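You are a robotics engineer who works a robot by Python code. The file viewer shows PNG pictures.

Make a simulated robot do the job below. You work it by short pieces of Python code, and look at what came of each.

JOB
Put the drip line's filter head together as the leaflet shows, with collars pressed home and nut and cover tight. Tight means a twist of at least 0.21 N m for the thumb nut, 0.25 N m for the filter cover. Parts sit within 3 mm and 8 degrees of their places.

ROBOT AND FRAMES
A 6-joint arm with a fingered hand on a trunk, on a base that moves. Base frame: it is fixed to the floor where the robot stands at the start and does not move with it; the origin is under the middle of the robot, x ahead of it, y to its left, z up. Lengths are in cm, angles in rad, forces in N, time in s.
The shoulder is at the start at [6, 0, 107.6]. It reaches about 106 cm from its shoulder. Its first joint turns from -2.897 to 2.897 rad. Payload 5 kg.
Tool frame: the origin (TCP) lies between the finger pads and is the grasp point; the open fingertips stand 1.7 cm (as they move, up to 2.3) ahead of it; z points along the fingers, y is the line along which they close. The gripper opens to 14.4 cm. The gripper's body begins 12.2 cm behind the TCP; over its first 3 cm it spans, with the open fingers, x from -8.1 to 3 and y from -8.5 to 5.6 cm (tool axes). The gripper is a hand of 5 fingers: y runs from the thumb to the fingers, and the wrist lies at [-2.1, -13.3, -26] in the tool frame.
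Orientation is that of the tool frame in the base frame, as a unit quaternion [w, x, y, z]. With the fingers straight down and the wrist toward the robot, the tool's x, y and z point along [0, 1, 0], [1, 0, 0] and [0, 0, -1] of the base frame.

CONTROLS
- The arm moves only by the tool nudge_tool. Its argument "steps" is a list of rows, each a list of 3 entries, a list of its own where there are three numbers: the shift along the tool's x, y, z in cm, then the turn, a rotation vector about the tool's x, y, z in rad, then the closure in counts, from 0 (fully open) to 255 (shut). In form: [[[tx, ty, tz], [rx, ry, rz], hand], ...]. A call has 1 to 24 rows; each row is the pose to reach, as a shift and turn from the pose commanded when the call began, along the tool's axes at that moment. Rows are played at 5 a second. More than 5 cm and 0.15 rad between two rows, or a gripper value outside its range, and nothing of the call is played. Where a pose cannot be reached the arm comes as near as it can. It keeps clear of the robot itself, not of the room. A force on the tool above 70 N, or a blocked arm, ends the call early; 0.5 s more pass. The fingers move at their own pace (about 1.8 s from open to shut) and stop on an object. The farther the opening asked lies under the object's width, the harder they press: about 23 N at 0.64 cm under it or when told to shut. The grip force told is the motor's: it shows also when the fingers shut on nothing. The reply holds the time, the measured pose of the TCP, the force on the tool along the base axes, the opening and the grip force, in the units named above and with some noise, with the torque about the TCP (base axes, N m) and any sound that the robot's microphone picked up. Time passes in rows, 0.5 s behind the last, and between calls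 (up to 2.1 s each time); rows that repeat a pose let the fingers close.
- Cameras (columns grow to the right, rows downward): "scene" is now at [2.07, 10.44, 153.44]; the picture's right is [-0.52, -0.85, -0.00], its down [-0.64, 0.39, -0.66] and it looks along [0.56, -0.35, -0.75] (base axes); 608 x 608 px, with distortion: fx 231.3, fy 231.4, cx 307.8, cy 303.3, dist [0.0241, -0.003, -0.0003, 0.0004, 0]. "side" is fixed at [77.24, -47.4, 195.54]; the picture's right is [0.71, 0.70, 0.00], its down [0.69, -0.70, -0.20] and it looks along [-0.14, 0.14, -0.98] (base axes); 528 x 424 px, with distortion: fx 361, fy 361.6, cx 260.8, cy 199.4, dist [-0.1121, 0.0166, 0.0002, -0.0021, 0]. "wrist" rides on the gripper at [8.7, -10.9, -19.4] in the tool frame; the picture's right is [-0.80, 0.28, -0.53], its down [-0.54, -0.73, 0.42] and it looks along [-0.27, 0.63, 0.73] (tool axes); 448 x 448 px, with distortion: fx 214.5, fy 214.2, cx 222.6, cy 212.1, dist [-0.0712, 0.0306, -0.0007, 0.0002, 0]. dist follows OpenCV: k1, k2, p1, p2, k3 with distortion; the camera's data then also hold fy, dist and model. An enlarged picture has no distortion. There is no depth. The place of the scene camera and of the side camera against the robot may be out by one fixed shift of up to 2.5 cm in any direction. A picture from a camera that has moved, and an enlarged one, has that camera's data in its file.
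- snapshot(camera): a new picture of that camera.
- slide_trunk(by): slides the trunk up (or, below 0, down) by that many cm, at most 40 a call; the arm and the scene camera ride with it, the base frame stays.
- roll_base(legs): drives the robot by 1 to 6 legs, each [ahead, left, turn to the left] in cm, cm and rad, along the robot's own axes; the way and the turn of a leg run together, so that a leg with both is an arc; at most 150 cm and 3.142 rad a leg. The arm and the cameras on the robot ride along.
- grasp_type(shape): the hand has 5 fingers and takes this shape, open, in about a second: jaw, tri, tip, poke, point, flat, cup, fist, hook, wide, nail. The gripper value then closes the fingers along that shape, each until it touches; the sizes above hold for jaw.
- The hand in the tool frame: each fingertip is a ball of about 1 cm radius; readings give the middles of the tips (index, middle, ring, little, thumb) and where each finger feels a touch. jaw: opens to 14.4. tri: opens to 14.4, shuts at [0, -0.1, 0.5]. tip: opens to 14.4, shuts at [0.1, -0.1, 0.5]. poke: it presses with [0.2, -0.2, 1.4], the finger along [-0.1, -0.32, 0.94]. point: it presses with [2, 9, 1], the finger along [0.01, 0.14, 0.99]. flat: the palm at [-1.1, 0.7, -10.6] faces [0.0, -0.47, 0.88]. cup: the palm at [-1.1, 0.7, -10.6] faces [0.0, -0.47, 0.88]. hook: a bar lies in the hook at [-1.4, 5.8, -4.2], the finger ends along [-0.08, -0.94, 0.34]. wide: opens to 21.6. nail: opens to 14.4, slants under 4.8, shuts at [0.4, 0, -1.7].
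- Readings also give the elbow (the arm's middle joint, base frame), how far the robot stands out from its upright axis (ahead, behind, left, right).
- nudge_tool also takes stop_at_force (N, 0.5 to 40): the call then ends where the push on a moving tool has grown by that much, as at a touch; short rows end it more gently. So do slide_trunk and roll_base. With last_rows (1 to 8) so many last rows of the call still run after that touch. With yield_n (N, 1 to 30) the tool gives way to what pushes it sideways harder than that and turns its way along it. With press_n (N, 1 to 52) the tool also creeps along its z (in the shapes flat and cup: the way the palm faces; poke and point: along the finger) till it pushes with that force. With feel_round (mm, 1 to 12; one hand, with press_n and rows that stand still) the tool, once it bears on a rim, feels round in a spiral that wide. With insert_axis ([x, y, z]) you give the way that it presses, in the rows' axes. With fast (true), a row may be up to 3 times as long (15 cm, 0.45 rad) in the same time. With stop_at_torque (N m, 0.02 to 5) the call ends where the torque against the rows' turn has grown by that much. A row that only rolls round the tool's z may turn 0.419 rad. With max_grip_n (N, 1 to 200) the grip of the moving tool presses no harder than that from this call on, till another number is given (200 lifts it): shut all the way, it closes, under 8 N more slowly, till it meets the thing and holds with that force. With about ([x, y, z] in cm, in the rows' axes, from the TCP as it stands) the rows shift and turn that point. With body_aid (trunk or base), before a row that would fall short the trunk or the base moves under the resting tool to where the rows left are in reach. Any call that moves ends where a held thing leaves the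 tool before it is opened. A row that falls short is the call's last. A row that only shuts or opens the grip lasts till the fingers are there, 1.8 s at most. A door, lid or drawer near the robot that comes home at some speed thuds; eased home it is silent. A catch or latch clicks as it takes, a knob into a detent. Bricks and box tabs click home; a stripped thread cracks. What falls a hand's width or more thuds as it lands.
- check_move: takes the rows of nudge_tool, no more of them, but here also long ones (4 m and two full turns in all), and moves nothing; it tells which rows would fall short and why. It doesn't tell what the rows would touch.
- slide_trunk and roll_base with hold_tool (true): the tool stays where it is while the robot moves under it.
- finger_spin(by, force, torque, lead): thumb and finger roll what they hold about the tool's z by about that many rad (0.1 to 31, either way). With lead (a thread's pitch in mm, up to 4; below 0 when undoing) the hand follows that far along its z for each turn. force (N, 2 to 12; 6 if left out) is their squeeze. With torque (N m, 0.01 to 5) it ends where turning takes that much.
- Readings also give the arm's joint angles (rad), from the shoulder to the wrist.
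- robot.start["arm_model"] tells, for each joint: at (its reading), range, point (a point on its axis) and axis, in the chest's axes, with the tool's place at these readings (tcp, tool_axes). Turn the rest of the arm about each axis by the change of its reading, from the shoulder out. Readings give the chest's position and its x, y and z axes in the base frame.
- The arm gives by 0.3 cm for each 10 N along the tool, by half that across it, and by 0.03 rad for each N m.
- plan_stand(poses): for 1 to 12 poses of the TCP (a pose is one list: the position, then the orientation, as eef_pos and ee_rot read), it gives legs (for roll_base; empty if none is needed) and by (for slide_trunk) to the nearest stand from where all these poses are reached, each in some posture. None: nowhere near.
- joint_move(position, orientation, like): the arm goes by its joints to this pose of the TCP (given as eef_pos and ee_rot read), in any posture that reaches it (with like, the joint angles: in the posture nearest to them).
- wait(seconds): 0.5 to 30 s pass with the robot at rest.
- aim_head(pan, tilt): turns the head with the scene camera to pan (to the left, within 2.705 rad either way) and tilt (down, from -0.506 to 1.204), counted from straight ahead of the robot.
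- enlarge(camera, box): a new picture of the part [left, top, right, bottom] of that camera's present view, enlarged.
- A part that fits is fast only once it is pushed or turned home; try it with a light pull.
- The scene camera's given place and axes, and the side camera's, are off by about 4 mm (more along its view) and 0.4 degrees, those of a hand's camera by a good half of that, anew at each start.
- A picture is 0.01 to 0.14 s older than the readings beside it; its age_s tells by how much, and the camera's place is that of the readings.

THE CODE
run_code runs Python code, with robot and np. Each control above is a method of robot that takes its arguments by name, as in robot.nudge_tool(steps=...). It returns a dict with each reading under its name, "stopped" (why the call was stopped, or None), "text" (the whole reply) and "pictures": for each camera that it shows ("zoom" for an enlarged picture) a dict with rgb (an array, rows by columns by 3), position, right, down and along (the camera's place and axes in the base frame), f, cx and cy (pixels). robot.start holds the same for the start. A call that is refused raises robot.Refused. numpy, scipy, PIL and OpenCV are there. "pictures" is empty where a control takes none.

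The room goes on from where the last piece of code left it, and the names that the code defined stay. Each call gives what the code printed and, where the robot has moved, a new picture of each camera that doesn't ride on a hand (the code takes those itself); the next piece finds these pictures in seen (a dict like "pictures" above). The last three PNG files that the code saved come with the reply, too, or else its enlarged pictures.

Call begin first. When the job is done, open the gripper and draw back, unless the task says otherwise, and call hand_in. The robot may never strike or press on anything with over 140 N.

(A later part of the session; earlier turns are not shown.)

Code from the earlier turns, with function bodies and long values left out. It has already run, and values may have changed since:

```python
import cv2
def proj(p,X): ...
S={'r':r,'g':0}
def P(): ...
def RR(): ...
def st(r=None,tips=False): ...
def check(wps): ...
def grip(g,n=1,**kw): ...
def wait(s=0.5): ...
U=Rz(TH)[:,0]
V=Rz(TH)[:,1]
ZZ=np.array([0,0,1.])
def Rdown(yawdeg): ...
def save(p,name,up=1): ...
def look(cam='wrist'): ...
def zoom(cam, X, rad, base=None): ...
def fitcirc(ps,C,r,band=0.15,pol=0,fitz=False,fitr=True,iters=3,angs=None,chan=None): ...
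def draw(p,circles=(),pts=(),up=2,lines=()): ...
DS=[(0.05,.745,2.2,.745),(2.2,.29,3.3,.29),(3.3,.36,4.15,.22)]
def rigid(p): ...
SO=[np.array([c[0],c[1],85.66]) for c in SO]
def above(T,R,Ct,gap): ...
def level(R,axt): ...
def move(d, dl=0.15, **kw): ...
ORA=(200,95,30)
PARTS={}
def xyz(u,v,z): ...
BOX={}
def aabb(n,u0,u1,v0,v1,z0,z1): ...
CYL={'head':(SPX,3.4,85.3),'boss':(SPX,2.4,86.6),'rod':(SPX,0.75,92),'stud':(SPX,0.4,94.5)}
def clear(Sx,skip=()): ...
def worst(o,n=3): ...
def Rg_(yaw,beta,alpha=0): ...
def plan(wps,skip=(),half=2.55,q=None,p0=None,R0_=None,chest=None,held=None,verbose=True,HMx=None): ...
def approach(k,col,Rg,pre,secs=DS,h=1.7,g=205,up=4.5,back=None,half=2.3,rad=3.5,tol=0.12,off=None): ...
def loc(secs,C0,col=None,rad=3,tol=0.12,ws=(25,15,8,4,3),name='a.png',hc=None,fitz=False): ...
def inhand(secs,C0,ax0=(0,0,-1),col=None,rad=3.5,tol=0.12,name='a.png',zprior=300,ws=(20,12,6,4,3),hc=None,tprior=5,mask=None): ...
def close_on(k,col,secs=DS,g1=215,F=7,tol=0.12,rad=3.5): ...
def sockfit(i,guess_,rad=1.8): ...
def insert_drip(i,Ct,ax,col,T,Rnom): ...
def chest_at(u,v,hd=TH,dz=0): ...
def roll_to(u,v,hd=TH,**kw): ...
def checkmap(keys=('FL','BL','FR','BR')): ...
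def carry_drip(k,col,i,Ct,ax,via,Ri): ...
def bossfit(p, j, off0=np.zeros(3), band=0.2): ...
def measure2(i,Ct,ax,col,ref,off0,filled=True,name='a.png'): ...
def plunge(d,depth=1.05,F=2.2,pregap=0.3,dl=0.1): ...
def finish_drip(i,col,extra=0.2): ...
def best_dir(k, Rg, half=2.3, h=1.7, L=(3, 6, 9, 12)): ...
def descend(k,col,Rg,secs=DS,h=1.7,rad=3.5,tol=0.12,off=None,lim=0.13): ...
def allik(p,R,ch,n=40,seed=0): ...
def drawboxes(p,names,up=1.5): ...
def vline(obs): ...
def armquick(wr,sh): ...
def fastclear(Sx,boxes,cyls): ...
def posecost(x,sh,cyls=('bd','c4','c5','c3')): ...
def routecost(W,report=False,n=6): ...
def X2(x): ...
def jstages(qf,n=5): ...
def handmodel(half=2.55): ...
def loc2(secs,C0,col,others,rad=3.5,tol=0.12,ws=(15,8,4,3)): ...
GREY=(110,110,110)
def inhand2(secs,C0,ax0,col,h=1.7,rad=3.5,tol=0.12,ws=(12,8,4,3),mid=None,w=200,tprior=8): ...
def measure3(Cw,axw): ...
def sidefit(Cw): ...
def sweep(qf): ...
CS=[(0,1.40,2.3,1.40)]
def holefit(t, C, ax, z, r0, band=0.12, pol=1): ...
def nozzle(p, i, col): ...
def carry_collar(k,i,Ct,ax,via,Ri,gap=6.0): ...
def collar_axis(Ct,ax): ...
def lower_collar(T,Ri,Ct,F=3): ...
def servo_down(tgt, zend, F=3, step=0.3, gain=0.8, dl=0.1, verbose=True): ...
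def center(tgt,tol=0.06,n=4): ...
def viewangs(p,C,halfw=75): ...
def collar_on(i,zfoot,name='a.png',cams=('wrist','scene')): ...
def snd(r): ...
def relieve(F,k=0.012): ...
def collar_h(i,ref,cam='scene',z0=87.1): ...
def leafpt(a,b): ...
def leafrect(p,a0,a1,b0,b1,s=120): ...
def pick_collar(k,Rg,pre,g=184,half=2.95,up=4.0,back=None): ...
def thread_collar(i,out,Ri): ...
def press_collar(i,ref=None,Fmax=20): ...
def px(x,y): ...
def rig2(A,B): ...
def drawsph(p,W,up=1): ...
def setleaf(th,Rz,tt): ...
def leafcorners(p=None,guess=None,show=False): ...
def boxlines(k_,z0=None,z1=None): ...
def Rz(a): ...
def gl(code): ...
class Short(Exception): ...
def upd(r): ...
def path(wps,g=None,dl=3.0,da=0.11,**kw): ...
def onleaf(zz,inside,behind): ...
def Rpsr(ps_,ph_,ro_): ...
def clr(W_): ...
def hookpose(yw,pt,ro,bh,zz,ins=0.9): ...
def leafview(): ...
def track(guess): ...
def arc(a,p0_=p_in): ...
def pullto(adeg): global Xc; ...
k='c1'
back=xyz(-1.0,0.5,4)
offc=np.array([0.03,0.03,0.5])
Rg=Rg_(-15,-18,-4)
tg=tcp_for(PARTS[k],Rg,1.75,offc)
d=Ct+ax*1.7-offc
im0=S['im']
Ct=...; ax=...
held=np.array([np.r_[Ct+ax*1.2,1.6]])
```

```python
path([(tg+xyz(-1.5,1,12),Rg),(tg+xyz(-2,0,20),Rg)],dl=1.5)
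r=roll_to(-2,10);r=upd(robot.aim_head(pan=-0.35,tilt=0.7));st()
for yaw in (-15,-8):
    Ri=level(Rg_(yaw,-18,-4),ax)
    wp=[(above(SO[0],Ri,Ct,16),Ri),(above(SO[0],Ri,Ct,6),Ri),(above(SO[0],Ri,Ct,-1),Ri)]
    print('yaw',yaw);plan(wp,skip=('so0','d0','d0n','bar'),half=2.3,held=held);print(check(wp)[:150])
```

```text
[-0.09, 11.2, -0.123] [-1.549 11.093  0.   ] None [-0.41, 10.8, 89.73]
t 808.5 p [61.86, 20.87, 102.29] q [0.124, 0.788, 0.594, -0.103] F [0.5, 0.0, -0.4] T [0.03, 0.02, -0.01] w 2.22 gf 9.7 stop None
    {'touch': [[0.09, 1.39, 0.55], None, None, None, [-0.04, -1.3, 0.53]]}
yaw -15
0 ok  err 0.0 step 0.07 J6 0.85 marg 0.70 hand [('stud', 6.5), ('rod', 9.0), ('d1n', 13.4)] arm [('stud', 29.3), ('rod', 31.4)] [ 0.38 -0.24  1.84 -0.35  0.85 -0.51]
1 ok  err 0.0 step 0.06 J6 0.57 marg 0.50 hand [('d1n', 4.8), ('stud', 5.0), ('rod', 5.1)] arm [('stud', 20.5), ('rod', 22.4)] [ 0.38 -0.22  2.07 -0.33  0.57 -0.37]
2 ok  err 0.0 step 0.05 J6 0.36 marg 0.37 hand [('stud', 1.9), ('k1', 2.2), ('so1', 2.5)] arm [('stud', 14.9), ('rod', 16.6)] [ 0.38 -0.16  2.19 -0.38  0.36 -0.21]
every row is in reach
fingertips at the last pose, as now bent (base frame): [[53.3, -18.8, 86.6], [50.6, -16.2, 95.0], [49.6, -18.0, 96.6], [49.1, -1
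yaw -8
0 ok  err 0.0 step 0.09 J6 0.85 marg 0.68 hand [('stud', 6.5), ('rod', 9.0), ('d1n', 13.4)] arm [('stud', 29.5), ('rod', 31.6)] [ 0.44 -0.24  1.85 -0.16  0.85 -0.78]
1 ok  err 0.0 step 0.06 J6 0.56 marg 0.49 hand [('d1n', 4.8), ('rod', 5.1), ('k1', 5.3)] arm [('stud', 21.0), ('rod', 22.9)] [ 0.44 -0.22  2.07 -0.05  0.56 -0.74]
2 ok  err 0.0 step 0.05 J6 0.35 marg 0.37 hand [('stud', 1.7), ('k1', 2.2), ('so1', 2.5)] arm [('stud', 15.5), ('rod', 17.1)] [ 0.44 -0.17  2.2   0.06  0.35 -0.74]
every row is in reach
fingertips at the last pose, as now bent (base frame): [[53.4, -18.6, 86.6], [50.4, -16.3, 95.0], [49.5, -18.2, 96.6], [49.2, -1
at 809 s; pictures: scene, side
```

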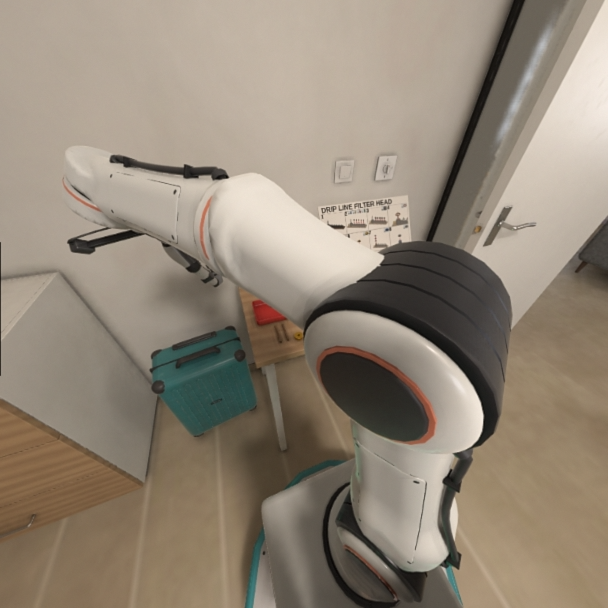

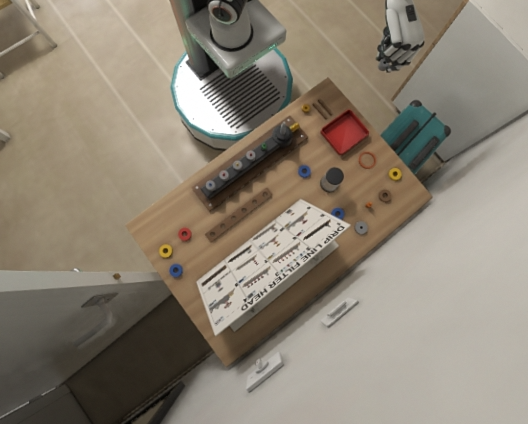

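```python
r=upd(robot.slide_trunk(by=-8,hold_tool=True));st()
Ri=level(Rg_(-14,-18,-4),ax)
wp=[(above(SO[0],Ri,Ct,16),Ri),(above(SO[0],Ri,Ct,6),Ri),(above(SO[0],Ri,Ct,-1),Ri)]
ok=plan(wp,skip=('so0','d0','d0n','bar'),half=2.3,held=held)
if ok: out=carry_collar('c1',0,Ct,ax,[wp[0]],Ri=Ri)
```

```text
t 810.4 p [62.0, 20.89, 102.36] q [0.124, 0.788, 0.594, -0.103] F [-0.1, 0.0, -0.8] T [0.0, 0.04, 0.02] w 2.22 gf 10.1 stop None
    {'touch': [[0.07, 1.44, 0.52], None, None, None, [-0.02, -1.29, 0.5]]}
0 ok  err 0.0 step 0.06 J6 1.08 marg 0.92 hand [('stud', 6.5), ('rod', 9.0), ('d1n', 13.4)] arm [('stud', 29.3), ('table', 31.3)] [ 0.39 -0.21  1.62 -0.38  1.08 -0.64]
1 ok  err 0.0 step 0.06 J6 0.79 marg 0.67 hand [('d1n', 4.8), ('stud', 5.1), ('rod', 5.1)] arm [('stud', 20.6), ('rod', 22.5)] [ 0.39 -0.24  1.9  -0.32  0.79 -0.52]
2 ok  err 0.0 step 0.05 J6 0.59 marg 0.51 hand [('stud', 1.8), ('k1', 2.2), ('so1', 2.5)] arm [('stud', 15.0), ('rod', 16.6)] [ 0.39 -0.23  2.05 -0.29  0.59 -0.43]
t 817.4 p [51.02, -18.05, 93.88] q [0.141, 0.781, 0.601, -0.097] F [0.26, -0.42, -0.27] T [0.01, 0.01, 0.0] w 2.4 gf 10.1 stop None
    {'touch': [[0.02, 1.37, 0.43], None, None, None, [0.03, -1.3, 0.37]]}
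    tips [[-0.06, 2.18, 0.5], [-1.19, -0.35, -8.32], [-3.6, -0.7, -9.34], [-5.19, -0.7, -10.04], [-0.18, -2.24, 0.42]] J [0.387, -0.244, 0.0, 1.897, -0.314, 0.796, -0.522]
inhand C [0.229 0.025 2.16 ] ax [-0.291  0.054 -0.955] tilt deg 3.4 (0.61, [106], 0.92)
  hole [-0.45   0.133 -0.035] 0.446 vs outline [-0.441  0.148 -0.037]
  boss off [-0.089 -0.071] 0.009 nozzle tip off [ 0.039 -0.142] (0.37, [122], 0.67)
at 817 s; pictures: scene, side, a.png
```

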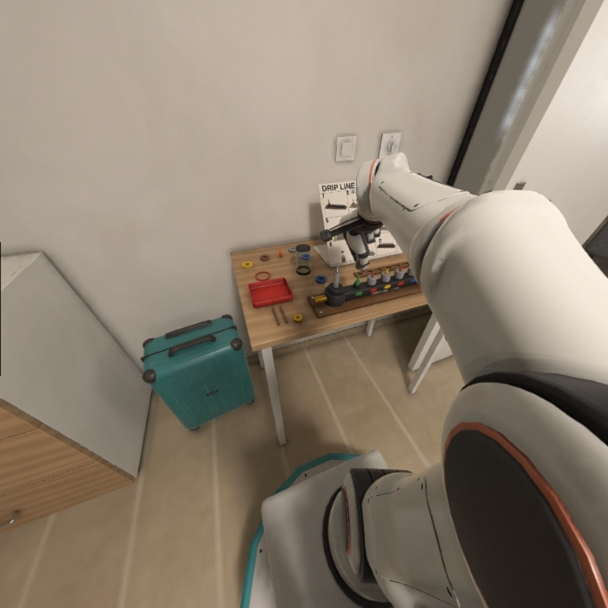

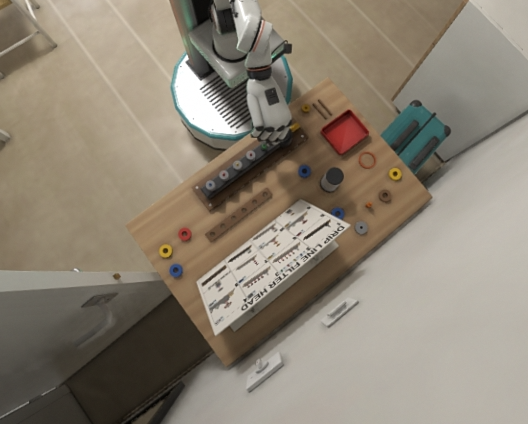

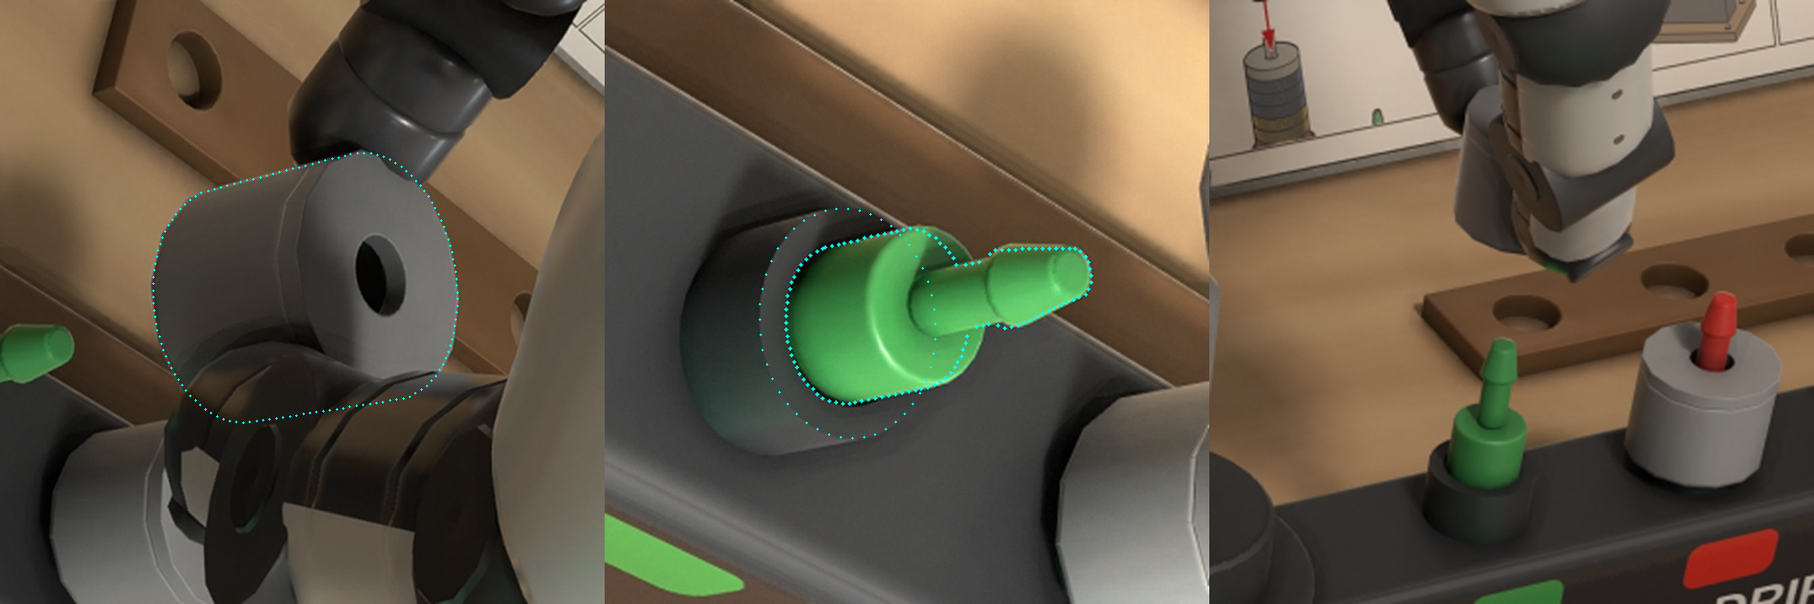

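```python
foot=thread_collar(0,out,Ri)
```

```text
gap 0.15 None
wrist boss off [-0.041 -0.025] 0.006 foot-boss [-0.033 -0.048] 0.012 top-boss [-0.006 -0.069] 0.017
scene boss off [-0.096 -0.018] 0.036 foot-boss [ 0.199 -0.08 ] 0.024 top-boss [-0.043  0.14 ] 0.041
  centre [0.068 0.011]
   z 87.61 xy [ 0.2  -0.15] F [-0.8, -0.3, 0.8] 
   z 87.38 xy [0.06 0.03] F [0.3, -1.1, 0.8] 
   z 86.97 xy [-0.08  0.03] F [1.3, 0.1, 0.0] 
   z 87.13 xy [-0.05 -0.12] F [1.6, 0.3, 1.9] STOP
foot -0.66
t 832.6 p [51.06, -18.29, 87.13] q [0.112, 0.781, 0.606, -0.102] F [2.84, 0.39, 1.36] T [-0.03, -0.01, 0.01] w 2.36 gf 10.0 stop None
    {'touch': [[-0.03, 1.42, 0.42], None, None, None, [-0.02, -1.19, 0.41]]}
at 833 s; pictures: scene, side, a.png
```

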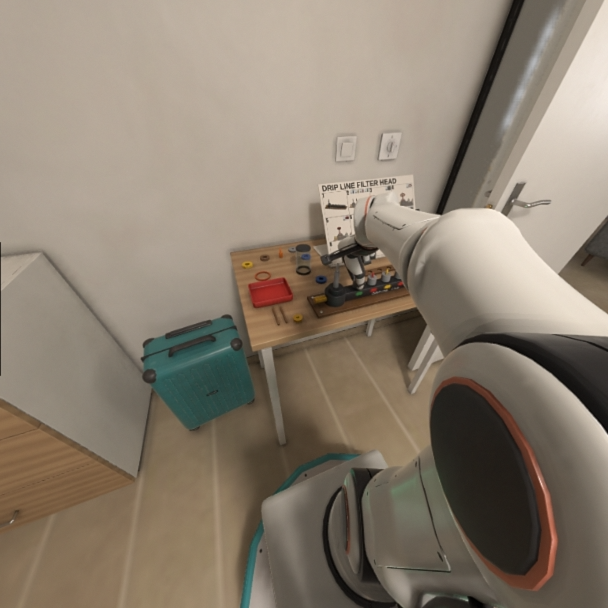

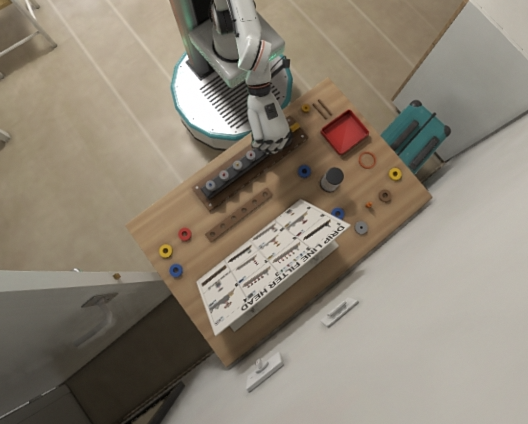

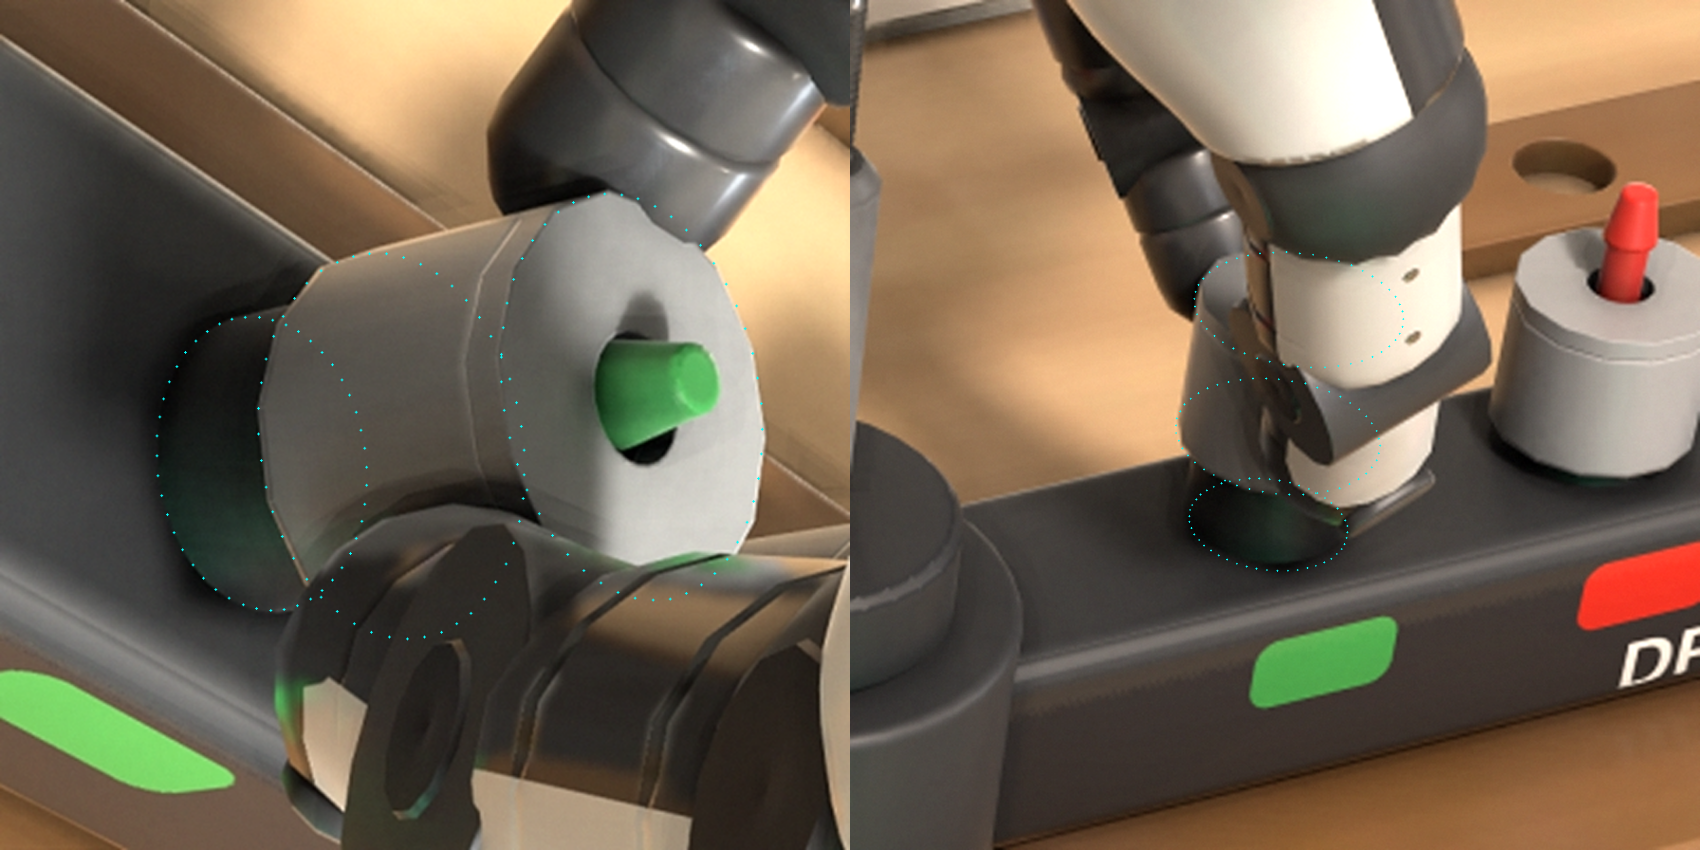

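```python
print(press_collar(0,None))
pb=zoom('scene',SO[1]+[0,0,1],8);save(draw(pb,[(np.r_[SO[i][:2],z],1.4) for i in range(3) for z in (87.12,84.82)]),'a.png')
```

```text
press [(np.float64(-0.04), [-0.0, -0.0, 6.0]), (np.float64(-0.22), [2.0, -0.0, 10.0]), (np.float64(-0.25), [1.0, 0.0, 14.0]), (np.float64(-0.26), [-2.0, 0.0, 16.0]), (np.float64(-0.22), [-1.0, -0.0, 19.0]), (np.float64(-0.22), [-2.0, 1.0, 19.0]), (np.float64(-0.24), [-1.0, 1.0, 20.0]), (np.float64(-0.26), [-1.0, -0.0, 21.0])]
pull [(np.float64(-0.23), np.float64(17.2)), (np.float64(-0.17), np.float64(10.6)), (np.float64(-0.08), np.float64(3.1)), (np.float64(-0.07), np.float64(1.3)), (np.float64(-0.03), np.float64(-2.4)), (np.float64(-0.25), np.float64(-4.5))]
True
at 858 s; pictures: scene, side, a.png
```

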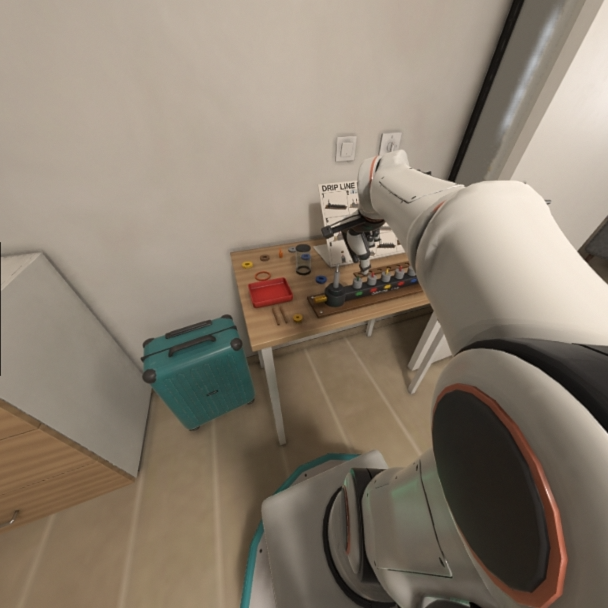

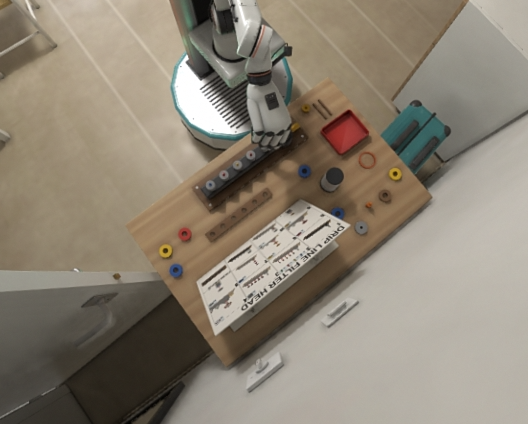

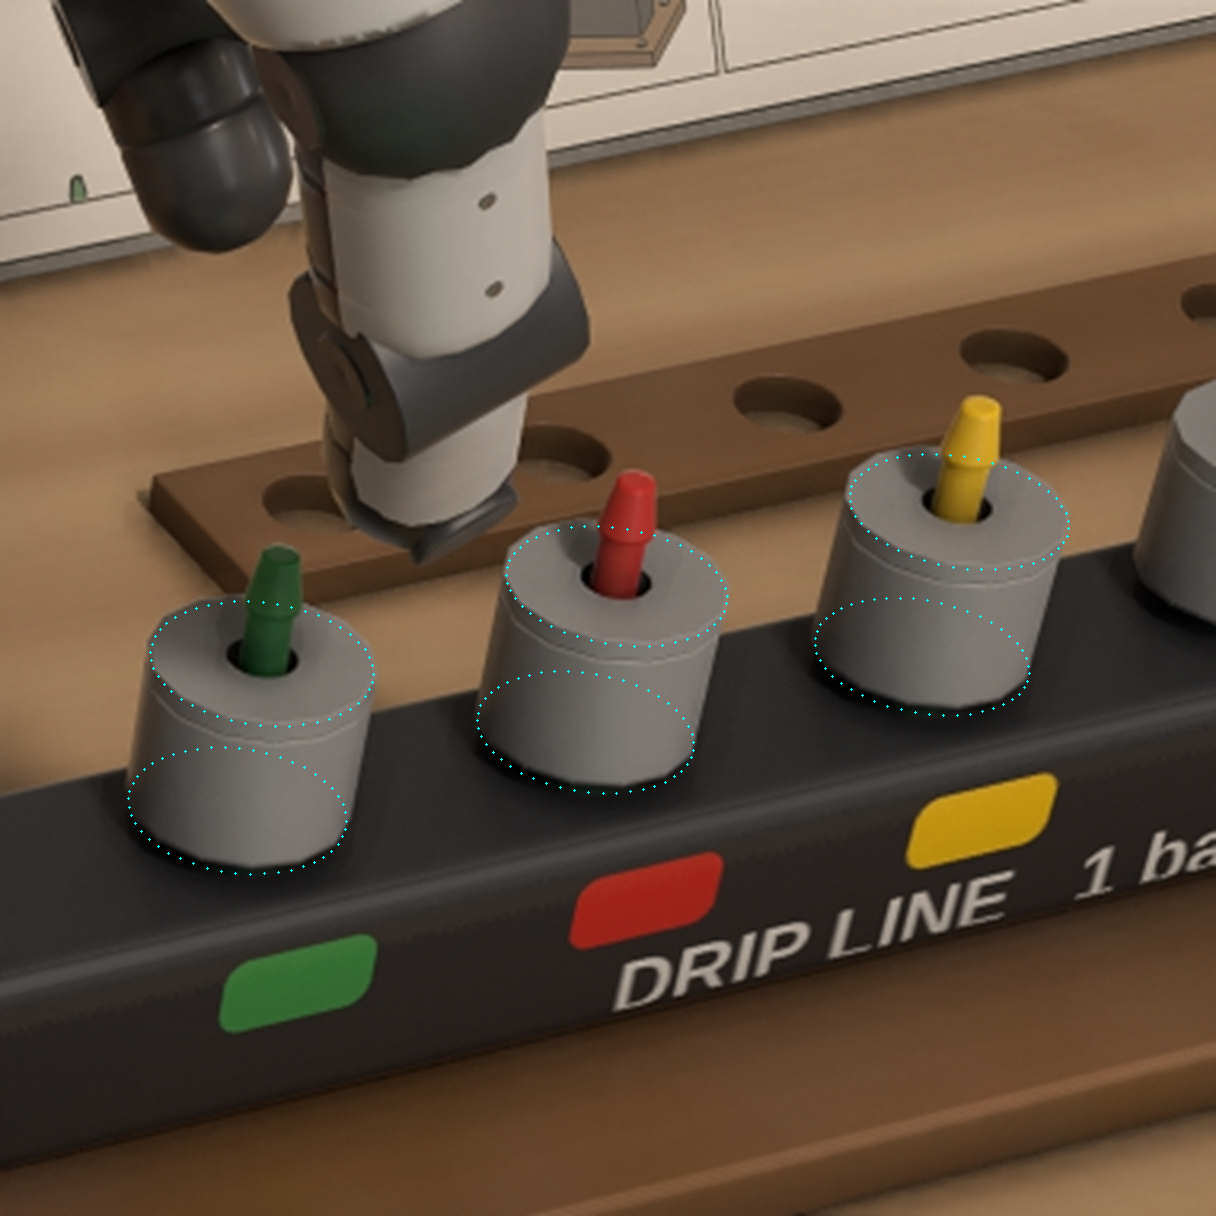

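```python
p_=P();wp=[(p_+[0,0,9],RR()),(xyz(62,4,104),Rdown(0)),(xyz(72,14,97),Rdown(0))]
if plan(wp,half=2.95): path(wp,dl=2.0)
r=upd(robot.grasp_type(shape='nail'));S['g']=0;NG={}
for g_ in (0,100,125,140,150,160,170,180,190,205,225):
    grip(g_,3);wait(.5);NG[g_]=np.array(S['r']['fingertips']);print(g_,S['r']['gripper_width'],S['r']['fingertips'])
grip(140,3)
```

```text
0 ok  err 0.0 step 0.05 J6 0.92 marg 0.76 hand [('d0n', 5.2), ('stud', 5.8), ('rod', 6.1)] arm [('stud', 21.8), ('rod', 23.9)] [ 0.4  -0.17  1.6  -0.36  1.13 -0.67]
1 ok  err 0.0 step 0.04 J6 1.16 marg 1.00 hand [('stud', 6.8), ('rod', 9.2), ('d0n', 12.2)] arm [('stud', 28.5), ('rod', 30.7)] [ 0.23  0.08  1.25 -0.17  1.42 -0.78]
2 ok  err 0.0 step 0.04 J6 1.23 marg 1.11 hand [('cover', 12.2), ('stud', 12.6), ('tray', 12.8)] arm [('stud', 24.7), ('rod', 26.7)] [ 0.01  0.31  1.15 -0.24  1.23 -0.5 ]
0 13.82 [[0.0, 8.08, 0.34], [-1.17, -0.57, -6.7], [-3.51, -0.97, -7.74], [-5.11, -1.07, -8.77], [-0.01, -8.29, 0.3]]
100 8.84 [[0.05, 5.45, 0.64], [-1.17, -0.57, -6.7], [-3.51, -0.97, -7.74], [-5.22, -1.1, -8.83], [0.03, -5.49, 0.46]]
125 7.18 [[-0.04, 4.6, 0.63], [-1.17, -0.49, -6.67], [-3.51, -0.97, -7.74], [-5.22, -1.1, -8.83], [0.03, -4.81, 0.51]]
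140 6.94 [[-0.01, 3.2, 0.15], [-1.23, -0.3, -8.28], [-3.61, -0.56, -9.28], [-5.32, -0.67, -10.05], [0.09, -3.35, 0.21]]
150 5.93 [[0.01, 3.91, -0.59], [-1.19, -0.43, -6.72], [-3.53, -1.0, -7.82], [-5.15, -1.11, -8.68], [0.01, -4.16, -0.74]]
160 5.37 [[0.12, 3.74, -0.98], [-1.33, -0.49, -6.69], [-3.47, -1.02, -7.88], [-5.26, -1.15, -8.8], [0.09, -3.77, -1.23]]
170 4.55 [[0.18, 3.4, -1.56], [-1.33, -0.49, -6.69], [-3.47, -1.02, -7.88], [-5.18, -1.06, -8.81], [0.23, -3.47, -1.75]]
180 4.25 [[0.22, 3.2, -1.63], [-1.33, -0.49, -6.69], [-3.47, -1.02, -7.88], [-5.18, -1.06, -8.81], [0.25, -3.34, -1.85]]
190 3.65 [[0.29, 3.0, -1.69], [-1.28, -0.49, -6.68], [-3.45, -1.02, -7.85], [-5.18, -1.06, -8.81], [0.26, -2.96, -1.67]]
205 2.74 [[0.32, 2.41, -1.51], [-1.28, -0.49, -6.68], [-3.47, -1.02, -7.9], [-5.09, -1.16, -8.79], [0.27, -2.56, -1.82]]
225 1.66 [[0.41, 1.89, -1.6], [-1.29, -0.59, -6.7], [-3.47, -1.02, -7.9], [-5.1, -1.2, -8.76], [0.31, -1.97, -1.73]]
at 890 s; pictures: scene, side
```

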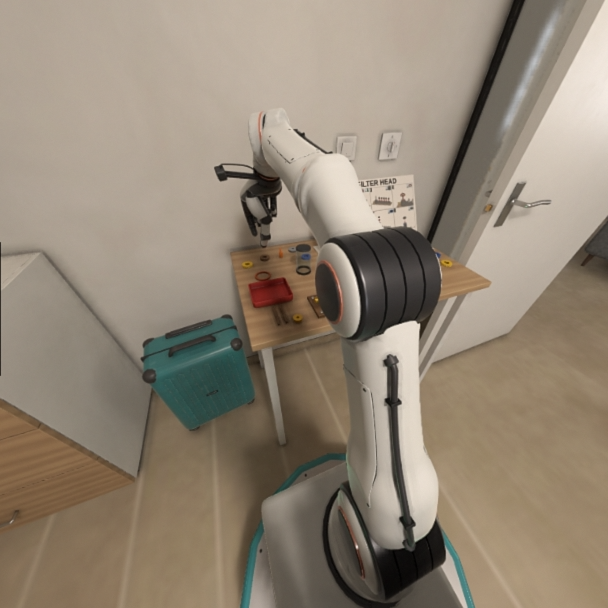

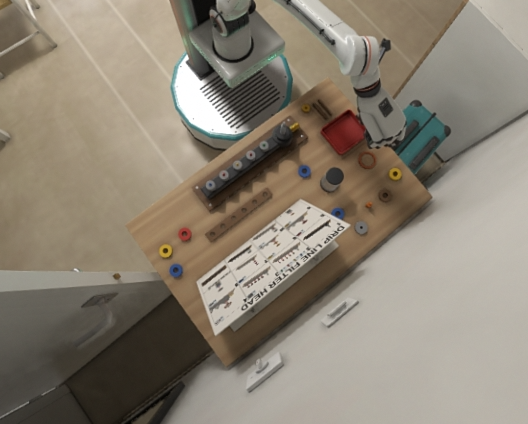

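```python
ims=[]
for g_ in (125,140,150,160,175):
    grip(g_,3);wait(1.0);print(g_,S['r']['gripper_width'],S['r']['grasp_force'],S['r']['fingertips'])
    pz=zoom('wrist',P()+RR()@[0,0,0],6.5);ims.append(cv2.resize(np.clip(pz['rgb']*1.4,0,255).astype(np.uint8),(640,640)))
pz=rigid(zoom('wrist',PARTS['oring'],4.5));ims.append(cv2.resize(pz['rgb'],(640,640)))
save(np.vstack([np.hstack(ims[:3]),np.hstack(ims[3:])]),'a.png')
```

```text
125 7.34 0.0 [[0.05, 4.69, 0.58], [-1.29, -0.59, -6.7], [-3.47, -1.02, -7.9], [-5.1, -1.2, -8.76], [0.06, -4.86, 0.37]]
140 6.88 10.0 [[0.11, 3.28, -0.03], [-1.25, -0.29, -8.38], [-3.65, -0.58, -9.22], [-5.28, -0.79, -9.96], [0.09, -3.27, 0.18]]
150 5.9 0.1 [[0.09, 4.01, -0.52], [-1.15, -0.45, -6.71], [-3.61, -1.01, -7.89], [-5.15, -1.25, -8.77], [-0.04, -4.05, -0.83]]
160 5.44 0.2 [[0.13, 3.63, -1.11], [-1.15, -0.45, -6.71], [-3.51, -0.93, -7.97], [-5.15, -1.25, -8.77], [0.14, -3.8, -1.18]]
175 4.41 0.1 [[0.21, 3.22, -1.59], [-1.15, -0.45, -6.71], [-3.51, -0.93, -7.97], [-5.14, -1.24, -8.79], [0.31, -3.35, -1.76]]
at 903 s; pictures: scene, side, a.png
```

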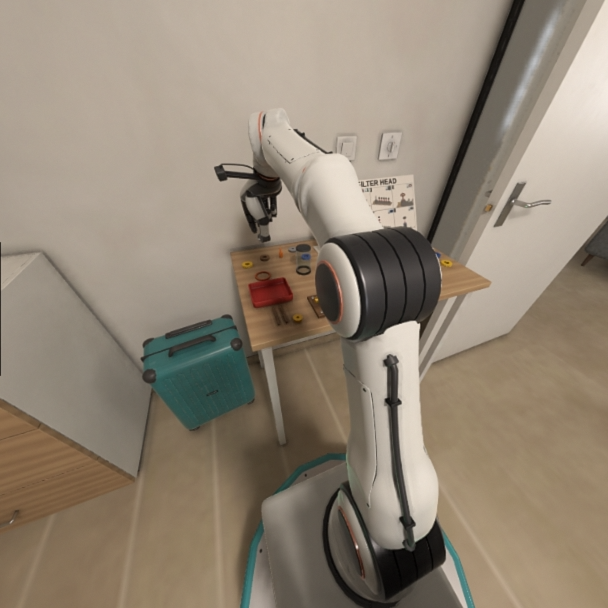

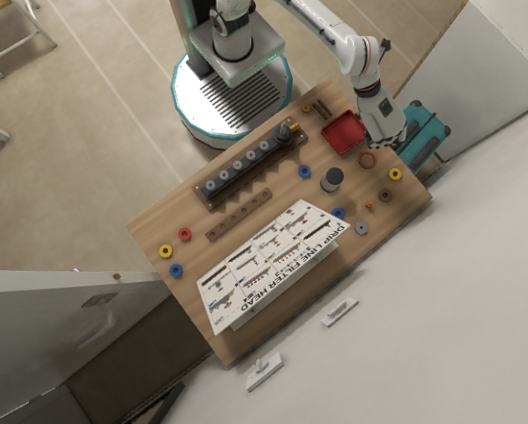

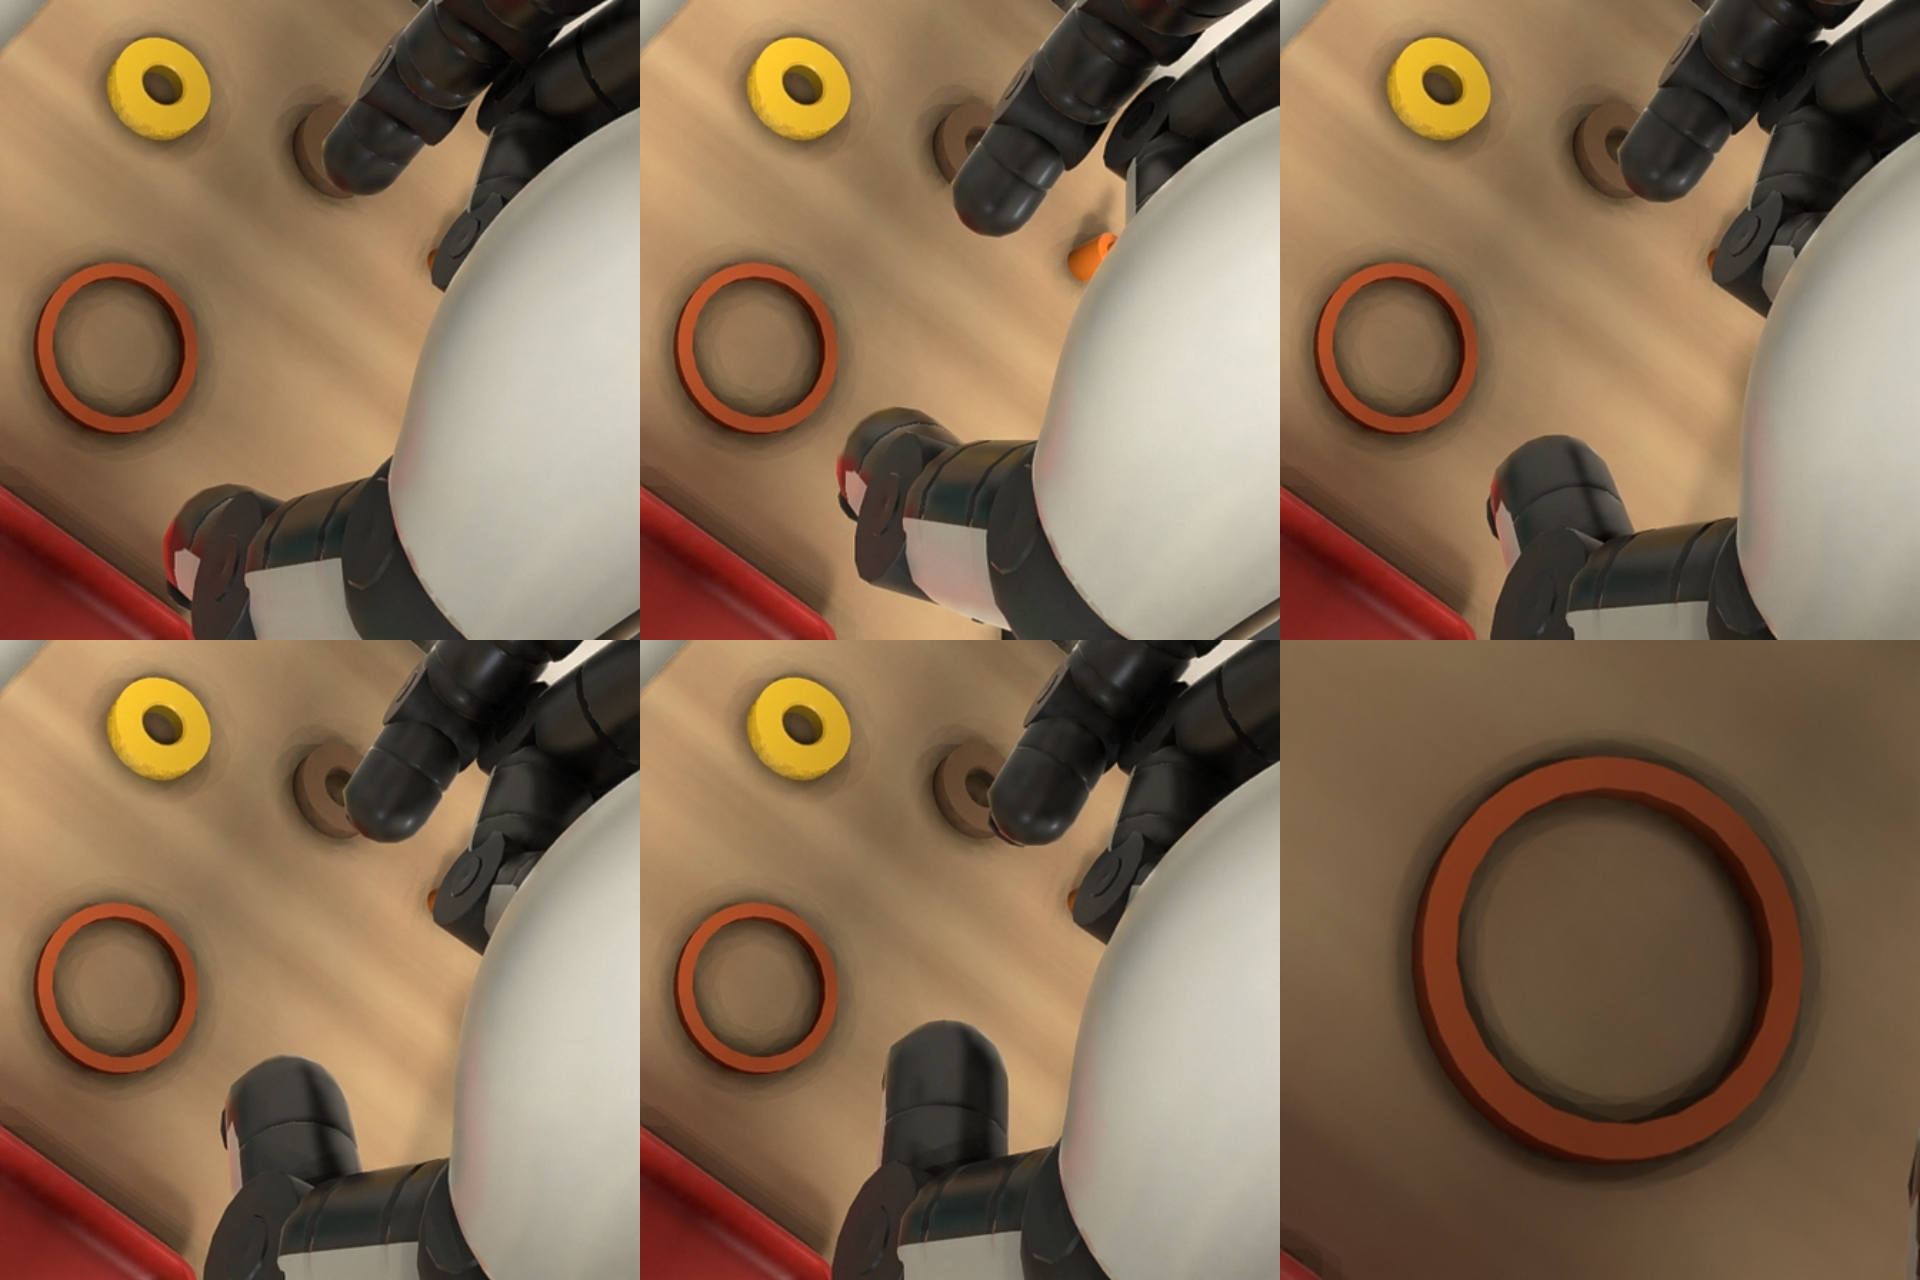

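```python
print(CS,DS,ORA)
pz=rigid(zoom('wrist',PARTS['oring'],4.0));pa=zoom('side',PARTS['oring'],4.5)
C0=PARTS['oring']+[0,0,0.45]
save(np.hstack([draw(pz,[(C0,2.8),(C0,2.3),(PARTS['oring'],2.8)],up=1.4),cv2.resize(draw(pa,[(C0,2.8),(C0,2.3)]),(1000,941))[:, :]]) if False else draw(pz,[(C0,2.8),(C0,2.3),(PARTS['oring'],2.8)],up=2),'a.png')
c,hs,RL=BOX['leaflet']
p4=zoom('scene',c+RL@[0,-15.5,7],6);p5=zoom('scene',c+RL@[0,15.5,-1.5],6);p9=look('wrist');p5w=zoom('wrist',c+RL@[0,15.5,-1.5],6)
save(np.hstack([p4['rgb'],p5['rgb'],cv2.resize(p5w['rgb'],(608,608))]),'b.png')
```

```text
[(0, 1.4, 2.3, 1.4)] [(0.05, 0.745, 2.2, 0.745), (2.2, 0.29, 3.3, 0.29), (3.3, 0.36, 4.15, 0.22)] (200, 95, 30)
at 903 s; pictures: a.png, b.png
```

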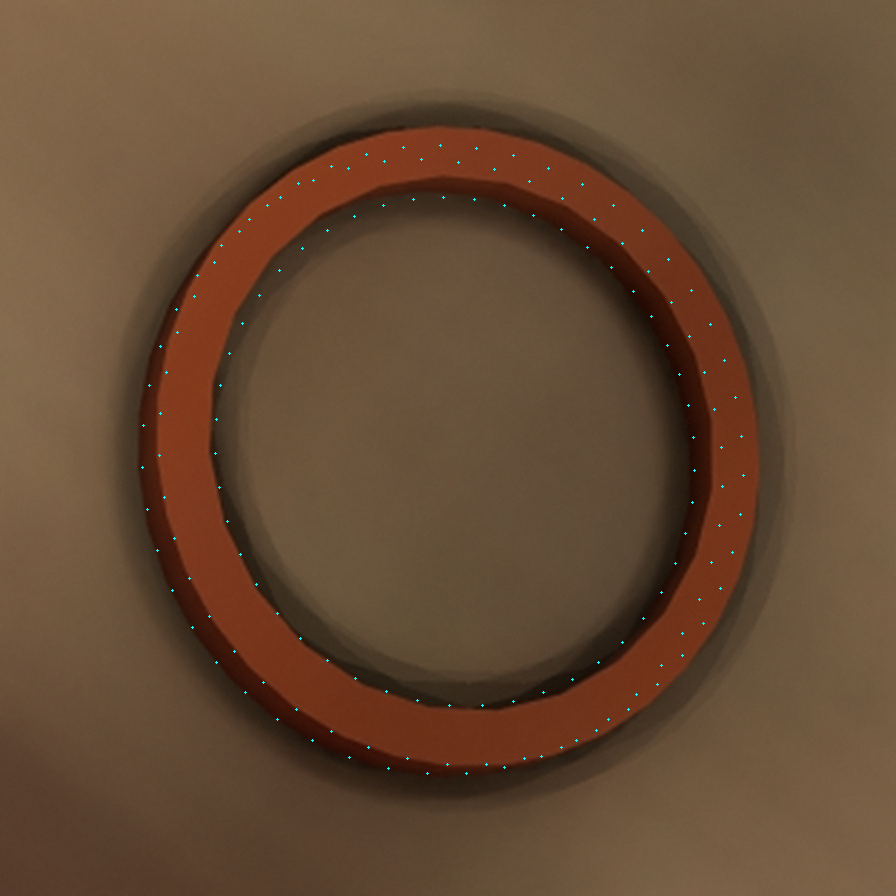

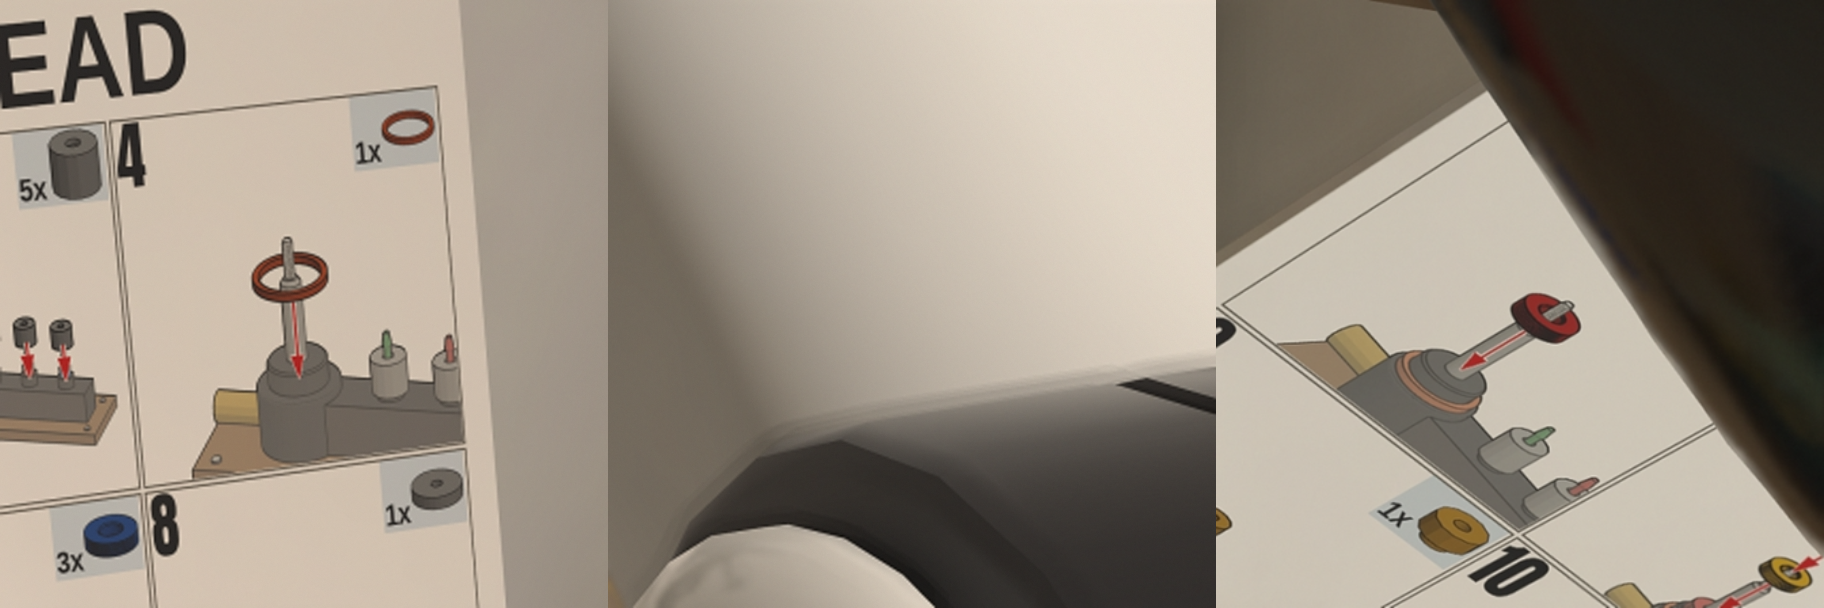

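```python
red_=lambda im:im[...,0]-im[...,1]
Co,ro_,e=fitcirc([pz],PARTS['oring']+[0,0,0.45],2.87,band=0.25,pol=-1,chan=lambda im:(im[...,0]-im[...,1])/(im[...,0]+im[...,1]+1)*255,angs=np.arange(0,360,5));print(Co,ro_,e)
Ci,ri_,e=fitcirc([pz],Co,2.39,band=0.2,pol=1,chan=lambda im:im[...,0]);print(Ci,ri_,e)
Rp=np.c_[ZZ,-V,U];wp=[(xyz(70,10,104),Rdown(0)),(xyz(74,2,110),Rp)]
ok=plan(wp,half=4.6)
if ok:
    path(wp,dl=2.5);ims=[]
    for sh_,g_ in (('nail',175),('nail',205),('nail',153),('tip',125),('tip',150),('tip',185)):
        if S['r']['shape']!=sh_: upd(robot.grasp_type(shape=sh_))
        grip(g_,3);wait(1.0);print(sh_,g_,S['r']['gripper_width'],S['r']['grasp_force'],S['r']['fingertips'][0],S['r']['fingertips'][4])
        pa=zoom('side',P()+RR()@[0,0,-1],5.5);im=cv2.resize(pa['rgb'],None,fx=2,fy=2,interpolation=cv2.INTER_CUBIC)
        # resample onto the tool's y-z plane
        yy,zz_=np.meshgrid(np.linspace(-6.5,6.5,650),np.linspace(-5,3,400));X_=P()+np.stack([0*yy+0.3,yy,zz_],-1).reshape(-1,3)@RR().T
        uv=proj(pa,X_).reshape(400,650,2).astype(np.float32);im=cv2.remap(pa['rgb'],uv[...,0],uv[...,1],cv2.INTER_CUBIC);im=np.clip(im*1.5,0,255).astype(np.uint8)
        for t in (S['r']['fingertips'][0],S['r']['fingertips'][4]): cv2.circle(im,(int((t[1]+6.5)*50),int((t[2]+5)*50)),3,(0,255,255),-1)
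        for z_ in range(-4,3): cv2.line(im,(300,(z_+5)*50),(350,(z_+5)*50),(255,0,0) if z_==0 else (0,255,255),1)
        ims.append(im)
    save(np.vstack([np.hstack(ims[:3]),np.hstack(ims[3:])]),'a.png')
```

```text
[77.511  4.128 80.47 ] 2.9643091927100613 0.02303226189161922
[77.571  4.084 80.47 ] 2.4133947977188157 0.004838526409023602
0 ok  err 0.0 step 0.05 J6 1.28 marg 0.91 hand [('cover', 13.7), ('tray', 14.1), ('oring', 16.0)] arm [('stud', 25.3), ('rod', 27.4)] [ 0.09  0.32  0.95 -0.28  1.47 -0.65]
1 BAD err 4.2 step 1.01 J6 0.08 marg 0.00 hand [('stud', 11.2), ('cover', 12.9), ('rod', 13.0)] arm [('stud', 16.3), ('rod', 18.1)] [-0.13 -0.01  1.78 -1.87  0.96  3.  ]
at 903 s; pictures: none, as the robot has not moved
```

```python
Rp=np.c_[ZZ,U,V];wp=[(xyz(70,12,104),Rdown(0)),(xyz(72,10,113),Rp)]
ok=plan(wp,half=4.6)
def profile():
    pa=zoom('side',P()+RR()@[0,0,-1],6.5)
    yy,zz_=np.meshgrid(np.linspace(-6.5,6.5,650),np.linspace(-5,3,400));X_=P()+np.stack([0*yy+0.2,yy,zz_],-1).reshape(-1,3)@RR().T
    uv=proj(pa,X_).reshape(400,650,2).astype(np.float32);im=cv2.remap(pa['rgb'],uv[...,0],uv[...,1],cv2.INTER_CUBIC);im=np.clip(im*1.5,0,255).astype(np.uint8)
    for t in (S['r']['fingertips'][0],S['r']['fingertips'][4]): cv2.circle(im,(int((t[1]+6.5)*50),int((t[2]+5)*50)),3,(0,255,255),-1)
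    for z_ in range(-4,3): cv2.line(im,(300,(z_+5)*50),(350,(z_+5)*50),(255,0,0) if z_==0 else (0,255,255),1)
    return im
if ok:
    path(wp,dl=2.5);ims=[]
    for sh_,g_ in (('nail',175),('nail',205),('nail',153),('tip',125),('tip',155),('tip',185)):
        if S['r']['shape']!=sh_: upd(robot.grasp_type(shape=sh_))
        grip(g_,3);wait(1.0);print(sh_,g_,S['r']['gripper_width'],S['r']['grasp_force'],S['r']['fingertips'][0],S['r']['fingertips'][4])
        ims.append(profile())
    save(np.vstack([np.hstack(ims[:3]),np.hstack(ims[3:])]),'a.png')
```

```text
0 ok  err 0.0 step 0.06 J6 1.29 marg 0.92 hand [('cover', 14.1), ('tray', 14.5), ('oring', 16.3)] arm [('stud', 25.6), ('rod', 27.7)] [ 0.05  0.32  0.95 -0.31  1.46 -0.61]
1 ok  err 0.0 step 0.08 J6 1.49 marg 0.83 hand [('leaflet', 13.8), ('cover', 15.0), ('stud', 15.4)] arm [('stud', 12.8), ('rod', 15.0)] [ 0.46  0.47  1.22  1.09  1.66 -0.62]
nail 175 4.41 0.0 [0.21, 3.22, -1.59] [0.31, -3.35, -1.76]
nail 205 2.82 0.0 [0.26, 2.49, -1.63] [0.33, -2.46, -1.83]
nail 153 5.74 0.0 [0.07, 3.92, -0.86] [0.04, -3.98, -0.88]
tip 125 7.24 0.0 [-0.04, 4.69, 0.61] [0.0, -4.77, 0.41]
tip 155 5.68 0.1 [0.06, 3.73, 0.64] [0.08, -3.98, 0.46]
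tip 185 3.97 0.1 [0.16, 2.89, 0.55] [-0.03, -3.1, 0.4]
at 924 s; pictures: scene, side, a.png
```

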